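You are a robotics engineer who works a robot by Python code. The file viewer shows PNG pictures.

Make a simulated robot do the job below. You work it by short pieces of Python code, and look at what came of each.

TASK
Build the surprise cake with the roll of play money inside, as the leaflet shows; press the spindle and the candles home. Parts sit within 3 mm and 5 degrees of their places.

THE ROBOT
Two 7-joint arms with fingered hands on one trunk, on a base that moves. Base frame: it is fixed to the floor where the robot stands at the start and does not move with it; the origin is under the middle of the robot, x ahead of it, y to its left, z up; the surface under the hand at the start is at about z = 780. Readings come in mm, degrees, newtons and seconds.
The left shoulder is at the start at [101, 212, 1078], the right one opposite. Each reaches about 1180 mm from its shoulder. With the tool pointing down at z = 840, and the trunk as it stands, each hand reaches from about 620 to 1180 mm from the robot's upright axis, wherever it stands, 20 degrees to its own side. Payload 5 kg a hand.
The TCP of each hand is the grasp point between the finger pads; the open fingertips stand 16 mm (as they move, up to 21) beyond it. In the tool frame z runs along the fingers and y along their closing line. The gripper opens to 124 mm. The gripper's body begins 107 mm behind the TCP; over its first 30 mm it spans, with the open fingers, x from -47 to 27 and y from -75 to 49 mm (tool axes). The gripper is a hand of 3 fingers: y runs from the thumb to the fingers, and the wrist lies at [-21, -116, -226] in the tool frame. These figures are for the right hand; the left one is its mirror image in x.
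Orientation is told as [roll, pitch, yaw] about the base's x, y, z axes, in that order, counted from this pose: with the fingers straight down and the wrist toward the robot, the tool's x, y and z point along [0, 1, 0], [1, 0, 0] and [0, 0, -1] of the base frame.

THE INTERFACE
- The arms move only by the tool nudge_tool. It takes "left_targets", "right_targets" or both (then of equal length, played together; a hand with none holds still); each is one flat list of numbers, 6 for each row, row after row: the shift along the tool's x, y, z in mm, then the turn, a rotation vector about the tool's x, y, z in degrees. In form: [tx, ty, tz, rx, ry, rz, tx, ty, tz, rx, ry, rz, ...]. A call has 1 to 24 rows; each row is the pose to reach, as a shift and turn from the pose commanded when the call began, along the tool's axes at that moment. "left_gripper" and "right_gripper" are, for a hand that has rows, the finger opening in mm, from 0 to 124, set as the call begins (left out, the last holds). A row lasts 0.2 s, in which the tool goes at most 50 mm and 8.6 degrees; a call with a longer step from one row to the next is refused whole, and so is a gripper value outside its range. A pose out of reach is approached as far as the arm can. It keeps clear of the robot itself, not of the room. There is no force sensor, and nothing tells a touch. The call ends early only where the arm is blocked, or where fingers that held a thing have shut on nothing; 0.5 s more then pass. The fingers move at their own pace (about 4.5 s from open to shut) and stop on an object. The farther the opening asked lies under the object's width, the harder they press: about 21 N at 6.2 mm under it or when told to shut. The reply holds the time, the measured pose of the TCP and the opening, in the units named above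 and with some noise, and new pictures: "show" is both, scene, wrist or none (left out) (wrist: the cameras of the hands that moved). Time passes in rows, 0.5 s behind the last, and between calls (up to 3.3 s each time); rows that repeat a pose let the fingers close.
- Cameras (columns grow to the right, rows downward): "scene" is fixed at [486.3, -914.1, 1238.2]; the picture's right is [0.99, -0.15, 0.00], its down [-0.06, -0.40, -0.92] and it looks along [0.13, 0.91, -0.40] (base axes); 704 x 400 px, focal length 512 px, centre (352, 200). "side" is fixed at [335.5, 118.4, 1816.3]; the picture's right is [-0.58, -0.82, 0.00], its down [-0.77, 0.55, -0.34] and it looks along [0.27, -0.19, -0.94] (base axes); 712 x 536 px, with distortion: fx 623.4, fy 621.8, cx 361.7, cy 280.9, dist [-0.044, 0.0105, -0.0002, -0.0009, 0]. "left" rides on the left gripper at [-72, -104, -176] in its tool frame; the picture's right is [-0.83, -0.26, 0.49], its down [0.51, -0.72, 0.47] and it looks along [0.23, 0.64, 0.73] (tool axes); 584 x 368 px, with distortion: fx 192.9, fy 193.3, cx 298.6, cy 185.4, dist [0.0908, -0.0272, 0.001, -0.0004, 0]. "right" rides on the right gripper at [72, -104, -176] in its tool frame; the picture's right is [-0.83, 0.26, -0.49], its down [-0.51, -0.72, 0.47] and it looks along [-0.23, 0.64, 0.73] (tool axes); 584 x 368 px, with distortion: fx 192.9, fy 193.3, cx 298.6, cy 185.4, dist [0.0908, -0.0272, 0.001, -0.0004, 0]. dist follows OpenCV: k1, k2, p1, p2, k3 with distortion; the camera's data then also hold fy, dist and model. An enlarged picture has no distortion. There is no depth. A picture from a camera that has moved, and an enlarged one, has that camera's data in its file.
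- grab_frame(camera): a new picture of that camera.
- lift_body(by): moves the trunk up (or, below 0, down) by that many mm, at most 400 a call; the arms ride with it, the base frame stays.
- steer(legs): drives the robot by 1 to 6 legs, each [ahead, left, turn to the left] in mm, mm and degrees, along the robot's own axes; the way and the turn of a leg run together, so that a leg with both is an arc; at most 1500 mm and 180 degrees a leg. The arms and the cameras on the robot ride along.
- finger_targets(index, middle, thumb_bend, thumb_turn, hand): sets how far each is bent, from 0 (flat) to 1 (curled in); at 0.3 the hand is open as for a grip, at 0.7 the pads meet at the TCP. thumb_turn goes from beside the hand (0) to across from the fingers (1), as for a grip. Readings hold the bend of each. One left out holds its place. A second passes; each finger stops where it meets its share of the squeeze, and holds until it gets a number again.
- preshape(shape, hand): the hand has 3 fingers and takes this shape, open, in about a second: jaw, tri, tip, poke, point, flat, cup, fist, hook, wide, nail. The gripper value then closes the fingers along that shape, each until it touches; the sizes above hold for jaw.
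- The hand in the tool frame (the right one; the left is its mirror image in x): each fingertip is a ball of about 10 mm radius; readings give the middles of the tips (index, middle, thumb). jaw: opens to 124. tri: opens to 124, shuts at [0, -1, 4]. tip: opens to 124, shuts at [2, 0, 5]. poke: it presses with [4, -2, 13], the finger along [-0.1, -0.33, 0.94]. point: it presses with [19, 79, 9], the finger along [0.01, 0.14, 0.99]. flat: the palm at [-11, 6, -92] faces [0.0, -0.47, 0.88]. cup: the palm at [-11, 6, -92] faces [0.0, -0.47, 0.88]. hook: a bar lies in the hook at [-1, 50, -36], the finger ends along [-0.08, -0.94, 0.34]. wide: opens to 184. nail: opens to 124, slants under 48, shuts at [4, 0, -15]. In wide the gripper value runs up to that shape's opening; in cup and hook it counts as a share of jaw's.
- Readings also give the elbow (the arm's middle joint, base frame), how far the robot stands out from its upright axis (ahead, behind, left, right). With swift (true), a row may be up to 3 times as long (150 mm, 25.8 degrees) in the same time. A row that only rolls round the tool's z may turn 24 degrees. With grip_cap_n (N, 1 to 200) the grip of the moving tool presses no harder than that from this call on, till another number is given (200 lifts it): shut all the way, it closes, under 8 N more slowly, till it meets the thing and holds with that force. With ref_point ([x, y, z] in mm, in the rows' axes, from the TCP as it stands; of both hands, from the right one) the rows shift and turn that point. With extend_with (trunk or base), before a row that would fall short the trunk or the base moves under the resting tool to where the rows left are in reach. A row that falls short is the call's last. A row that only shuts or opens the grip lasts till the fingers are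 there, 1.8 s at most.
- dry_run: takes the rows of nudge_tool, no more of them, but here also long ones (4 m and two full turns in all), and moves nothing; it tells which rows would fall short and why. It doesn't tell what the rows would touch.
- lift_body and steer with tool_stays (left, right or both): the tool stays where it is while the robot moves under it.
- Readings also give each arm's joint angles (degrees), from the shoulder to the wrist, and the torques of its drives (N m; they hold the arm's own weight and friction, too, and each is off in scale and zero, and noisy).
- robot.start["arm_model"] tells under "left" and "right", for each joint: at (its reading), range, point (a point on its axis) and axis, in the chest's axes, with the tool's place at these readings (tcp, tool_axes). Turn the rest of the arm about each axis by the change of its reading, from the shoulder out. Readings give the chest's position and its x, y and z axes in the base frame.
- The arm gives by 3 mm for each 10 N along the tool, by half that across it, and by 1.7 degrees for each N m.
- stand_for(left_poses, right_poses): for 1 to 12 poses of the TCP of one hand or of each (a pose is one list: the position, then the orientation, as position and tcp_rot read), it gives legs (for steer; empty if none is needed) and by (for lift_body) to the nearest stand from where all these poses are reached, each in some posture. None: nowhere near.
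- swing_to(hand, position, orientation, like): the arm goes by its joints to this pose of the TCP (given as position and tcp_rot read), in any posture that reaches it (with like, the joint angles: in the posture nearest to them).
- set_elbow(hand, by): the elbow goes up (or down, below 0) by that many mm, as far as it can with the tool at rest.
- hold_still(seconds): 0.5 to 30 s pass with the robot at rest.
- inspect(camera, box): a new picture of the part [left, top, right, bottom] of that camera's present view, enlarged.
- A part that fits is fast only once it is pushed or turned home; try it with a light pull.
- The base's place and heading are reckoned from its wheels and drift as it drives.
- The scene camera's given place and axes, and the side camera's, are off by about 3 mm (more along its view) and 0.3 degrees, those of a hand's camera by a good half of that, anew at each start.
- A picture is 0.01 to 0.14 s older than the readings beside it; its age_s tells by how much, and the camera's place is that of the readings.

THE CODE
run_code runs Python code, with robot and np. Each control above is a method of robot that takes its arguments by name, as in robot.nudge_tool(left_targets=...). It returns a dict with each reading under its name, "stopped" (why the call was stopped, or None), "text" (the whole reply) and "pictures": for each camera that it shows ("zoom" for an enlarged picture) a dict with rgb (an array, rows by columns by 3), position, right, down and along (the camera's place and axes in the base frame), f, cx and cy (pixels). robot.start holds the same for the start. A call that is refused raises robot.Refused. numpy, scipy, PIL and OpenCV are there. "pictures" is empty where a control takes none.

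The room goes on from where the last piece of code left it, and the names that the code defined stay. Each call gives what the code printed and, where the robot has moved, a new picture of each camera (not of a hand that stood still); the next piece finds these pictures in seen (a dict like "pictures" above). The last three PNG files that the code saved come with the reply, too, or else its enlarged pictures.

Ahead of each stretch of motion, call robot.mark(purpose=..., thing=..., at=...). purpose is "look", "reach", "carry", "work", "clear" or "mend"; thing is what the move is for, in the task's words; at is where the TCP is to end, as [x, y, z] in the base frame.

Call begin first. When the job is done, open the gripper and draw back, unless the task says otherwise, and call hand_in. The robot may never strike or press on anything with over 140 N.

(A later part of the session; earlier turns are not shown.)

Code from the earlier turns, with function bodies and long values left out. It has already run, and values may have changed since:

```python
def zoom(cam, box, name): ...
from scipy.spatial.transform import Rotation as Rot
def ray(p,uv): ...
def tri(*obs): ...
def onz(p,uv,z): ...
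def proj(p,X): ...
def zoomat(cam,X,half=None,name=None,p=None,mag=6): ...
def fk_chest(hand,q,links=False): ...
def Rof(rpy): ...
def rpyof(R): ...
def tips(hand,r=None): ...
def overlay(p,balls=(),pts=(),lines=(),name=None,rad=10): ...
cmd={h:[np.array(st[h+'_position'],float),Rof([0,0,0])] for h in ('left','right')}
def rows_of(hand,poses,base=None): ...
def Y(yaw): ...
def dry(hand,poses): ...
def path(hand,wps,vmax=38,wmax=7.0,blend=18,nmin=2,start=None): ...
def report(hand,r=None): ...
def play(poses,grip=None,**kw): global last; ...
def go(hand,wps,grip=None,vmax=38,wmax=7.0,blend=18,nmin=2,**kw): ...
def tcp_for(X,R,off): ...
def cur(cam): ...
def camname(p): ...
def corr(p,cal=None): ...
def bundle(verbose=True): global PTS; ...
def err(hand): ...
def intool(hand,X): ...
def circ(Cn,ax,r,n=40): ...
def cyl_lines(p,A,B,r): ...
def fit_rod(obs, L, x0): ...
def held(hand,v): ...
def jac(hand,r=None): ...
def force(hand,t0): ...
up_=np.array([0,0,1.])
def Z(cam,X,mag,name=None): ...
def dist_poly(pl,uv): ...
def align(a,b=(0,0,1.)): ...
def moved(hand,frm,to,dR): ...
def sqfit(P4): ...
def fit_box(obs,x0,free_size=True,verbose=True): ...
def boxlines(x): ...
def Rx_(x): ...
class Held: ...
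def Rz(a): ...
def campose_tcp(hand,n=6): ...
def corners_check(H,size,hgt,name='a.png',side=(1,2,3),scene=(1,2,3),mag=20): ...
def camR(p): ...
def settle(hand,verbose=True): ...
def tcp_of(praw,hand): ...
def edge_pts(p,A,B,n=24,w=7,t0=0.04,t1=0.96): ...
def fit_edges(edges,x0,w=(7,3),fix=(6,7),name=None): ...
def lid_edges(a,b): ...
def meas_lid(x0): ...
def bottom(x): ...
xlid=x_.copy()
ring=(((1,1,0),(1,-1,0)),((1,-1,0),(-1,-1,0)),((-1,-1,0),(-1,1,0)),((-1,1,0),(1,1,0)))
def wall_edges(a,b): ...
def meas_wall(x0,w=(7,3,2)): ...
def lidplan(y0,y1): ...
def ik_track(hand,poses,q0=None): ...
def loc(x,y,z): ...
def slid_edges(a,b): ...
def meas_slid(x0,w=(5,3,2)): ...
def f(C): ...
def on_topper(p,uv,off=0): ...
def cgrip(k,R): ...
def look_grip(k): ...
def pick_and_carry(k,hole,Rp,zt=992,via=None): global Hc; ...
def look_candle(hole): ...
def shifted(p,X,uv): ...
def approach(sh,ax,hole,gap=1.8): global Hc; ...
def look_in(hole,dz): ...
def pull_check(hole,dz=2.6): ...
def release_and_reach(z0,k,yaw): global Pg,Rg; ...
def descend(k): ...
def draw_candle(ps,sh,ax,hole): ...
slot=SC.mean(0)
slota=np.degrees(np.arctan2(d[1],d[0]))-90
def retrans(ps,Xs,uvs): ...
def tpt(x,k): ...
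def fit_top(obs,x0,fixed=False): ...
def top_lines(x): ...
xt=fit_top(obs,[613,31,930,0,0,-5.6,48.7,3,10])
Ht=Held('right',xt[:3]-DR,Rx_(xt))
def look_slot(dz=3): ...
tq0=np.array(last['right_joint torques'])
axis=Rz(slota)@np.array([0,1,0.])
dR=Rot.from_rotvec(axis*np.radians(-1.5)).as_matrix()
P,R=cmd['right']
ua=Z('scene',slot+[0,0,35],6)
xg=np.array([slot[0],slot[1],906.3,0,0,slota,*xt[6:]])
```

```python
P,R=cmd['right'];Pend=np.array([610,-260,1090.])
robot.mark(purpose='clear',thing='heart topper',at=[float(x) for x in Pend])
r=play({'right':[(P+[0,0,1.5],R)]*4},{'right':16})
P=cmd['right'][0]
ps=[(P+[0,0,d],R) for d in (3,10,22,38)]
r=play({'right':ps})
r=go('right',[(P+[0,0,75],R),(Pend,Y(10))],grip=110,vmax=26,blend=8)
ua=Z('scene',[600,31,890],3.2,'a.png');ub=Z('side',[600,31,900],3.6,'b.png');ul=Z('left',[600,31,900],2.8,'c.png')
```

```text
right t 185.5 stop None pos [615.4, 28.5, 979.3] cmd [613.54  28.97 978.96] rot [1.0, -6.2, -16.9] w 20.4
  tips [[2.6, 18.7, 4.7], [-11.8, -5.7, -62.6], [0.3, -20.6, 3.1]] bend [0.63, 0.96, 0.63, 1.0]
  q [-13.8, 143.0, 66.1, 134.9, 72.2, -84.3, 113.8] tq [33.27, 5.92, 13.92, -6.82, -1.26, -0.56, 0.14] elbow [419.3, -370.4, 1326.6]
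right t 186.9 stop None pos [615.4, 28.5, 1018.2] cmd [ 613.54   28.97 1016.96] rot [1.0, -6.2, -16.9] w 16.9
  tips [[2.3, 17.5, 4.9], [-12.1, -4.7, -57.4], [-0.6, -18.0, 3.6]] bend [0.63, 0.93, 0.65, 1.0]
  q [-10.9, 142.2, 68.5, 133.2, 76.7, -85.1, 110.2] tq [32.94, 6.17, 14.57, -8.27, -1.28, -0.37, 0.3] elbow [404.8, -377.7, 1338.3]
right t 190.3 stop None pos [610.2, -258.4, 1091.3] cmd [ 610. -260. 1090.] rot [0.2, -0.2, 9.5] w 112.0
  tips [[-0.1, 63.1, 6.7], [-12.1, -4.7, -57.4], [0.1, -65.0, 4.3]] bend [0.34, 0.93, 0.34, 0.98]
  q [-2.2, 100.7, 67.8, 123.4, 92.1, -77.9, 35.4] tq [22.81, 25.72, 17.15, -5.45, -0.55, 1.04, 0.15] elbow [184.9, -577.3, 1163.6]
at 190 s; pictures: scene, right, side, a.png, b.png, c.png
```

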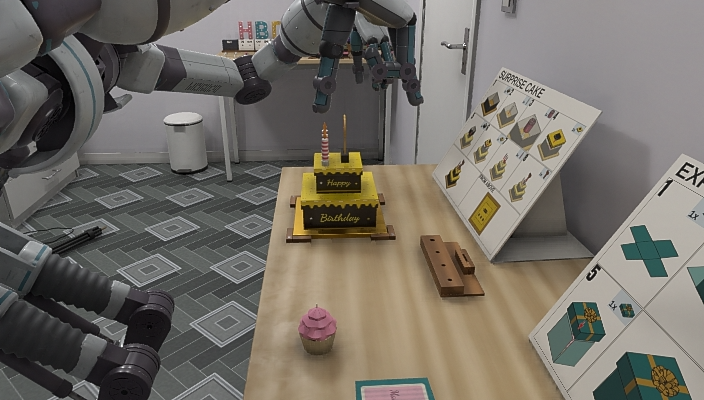

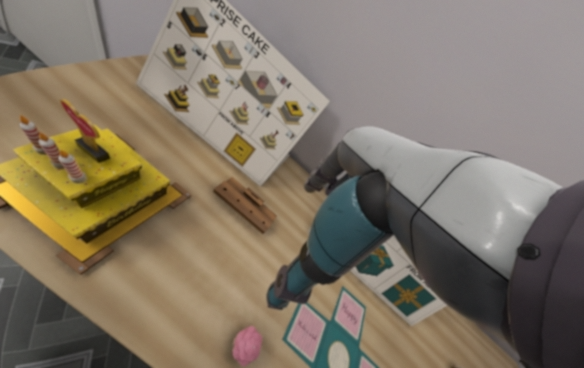

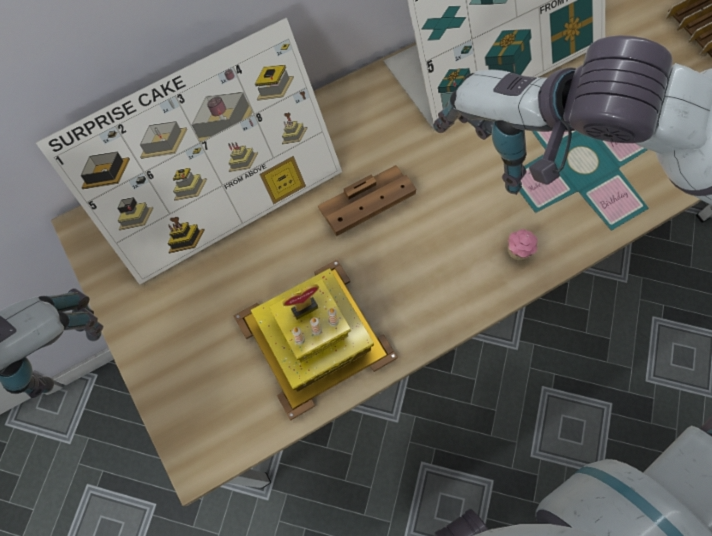

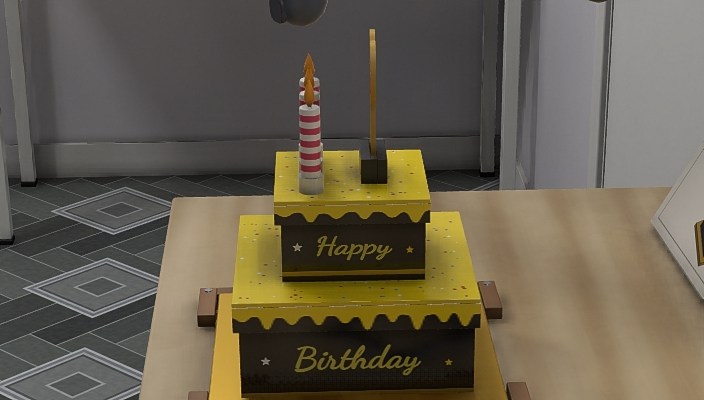

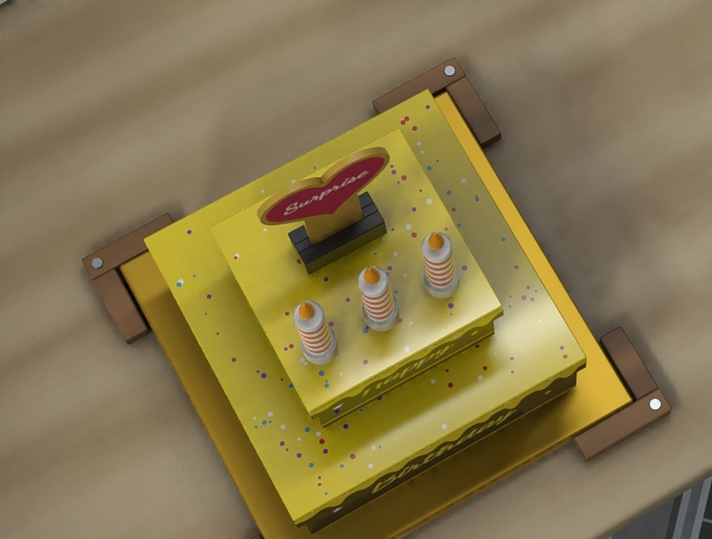

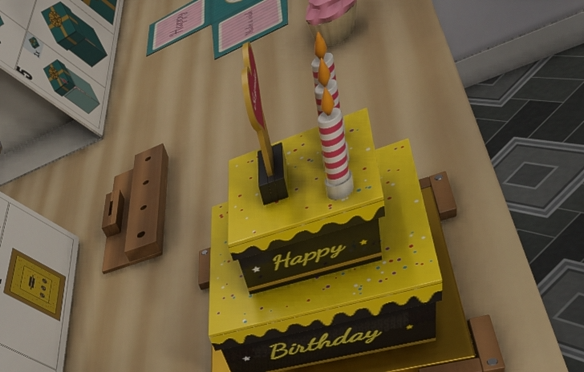

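```python
a=Z('scene',[600,31,850],7);b=Z('side',[600,31,853],3.8)
x1=fit_edges([(a,(-1,1,0),(-1,-1,0)),(a,(1,1,0),(1,-1,0)),(a,(-1,1,0),(1,1,0),.02,.13),(a,(-1,1,0),(1,1,0),.89,.98),(a,(-1,-1,0),(1,-1,0)),(b,*ring[0]),(b,*ring[1]),(b,*ring[3])],xlid,w=(4,2))
a=Z('scene',[600,31,900],8);b=Z('side',[600,31,906],6)
x2=fit_edges(slid_edges(a,b)+[(b,*ring[1])],[600,32,906.2,0,0,-5.7,91.81,14.7],w=(5,3,2))
a=Z('scene',[598,31,950],7);b=Z('side',[598,31,945],8)
hs=[x2[:3]+Rx_(x2)@[-23.9,y,10.5] for y in(28.9,0,-28.9)]
sl=x2[:3]+Rx_(x2)@[13.9,0,0];xg=np.array([*sl,0,0,x2[5],*xt[6:]])
pts=[h+58.3*up_ for h in hs]+[sl+Rz(x2[5])@[-1.3,0,39.0],sl+Rz(x2[5])@[-1.3,0,80.8]]
overlay(a,[],pts,top_lines(xg),name='a.png');overlay(b,[],pts,top_lines(xg),name='b.png')
c=Z('right',[585,31,945],5,'c.png')
```

```text
fit [600.35  31.6  853.46   0.08   0.06  -5.55 145.76  18.6 ] n 200 med 0.23
  fit [599.18  31.92 906.22   0.13   0.07  -5.65  91.81  14.7 ] n 272 med 0.24
at 190 s; pictures: a.png, b.png, c.png
```

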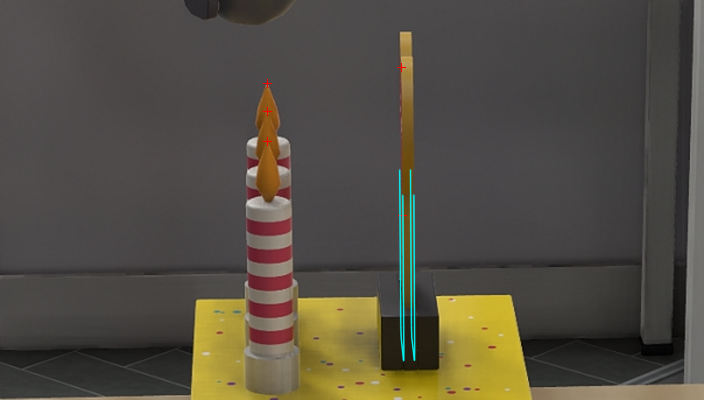

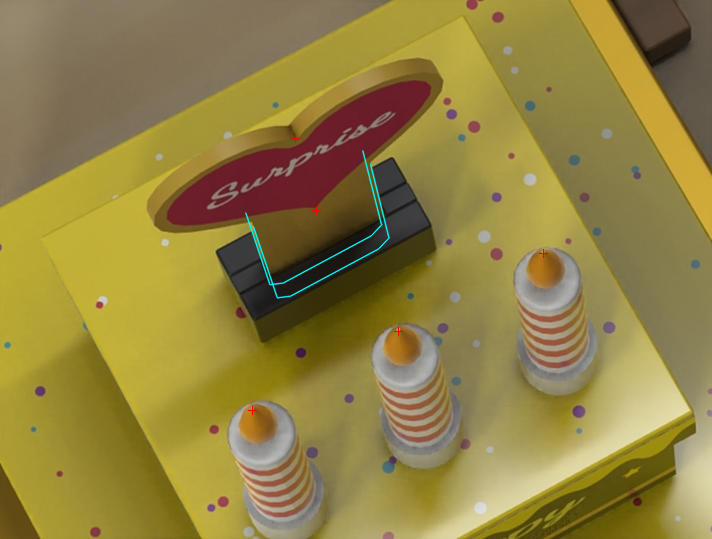

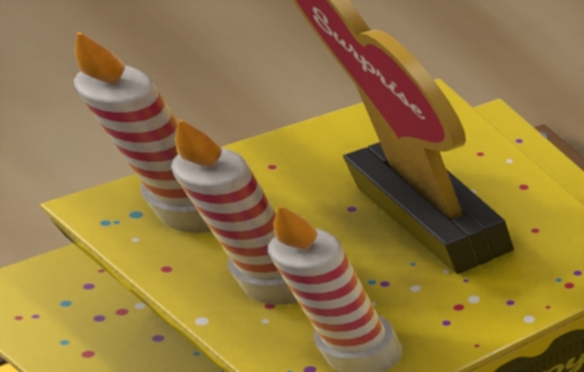

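Request:
hand_in()

```text
Handed in.
```

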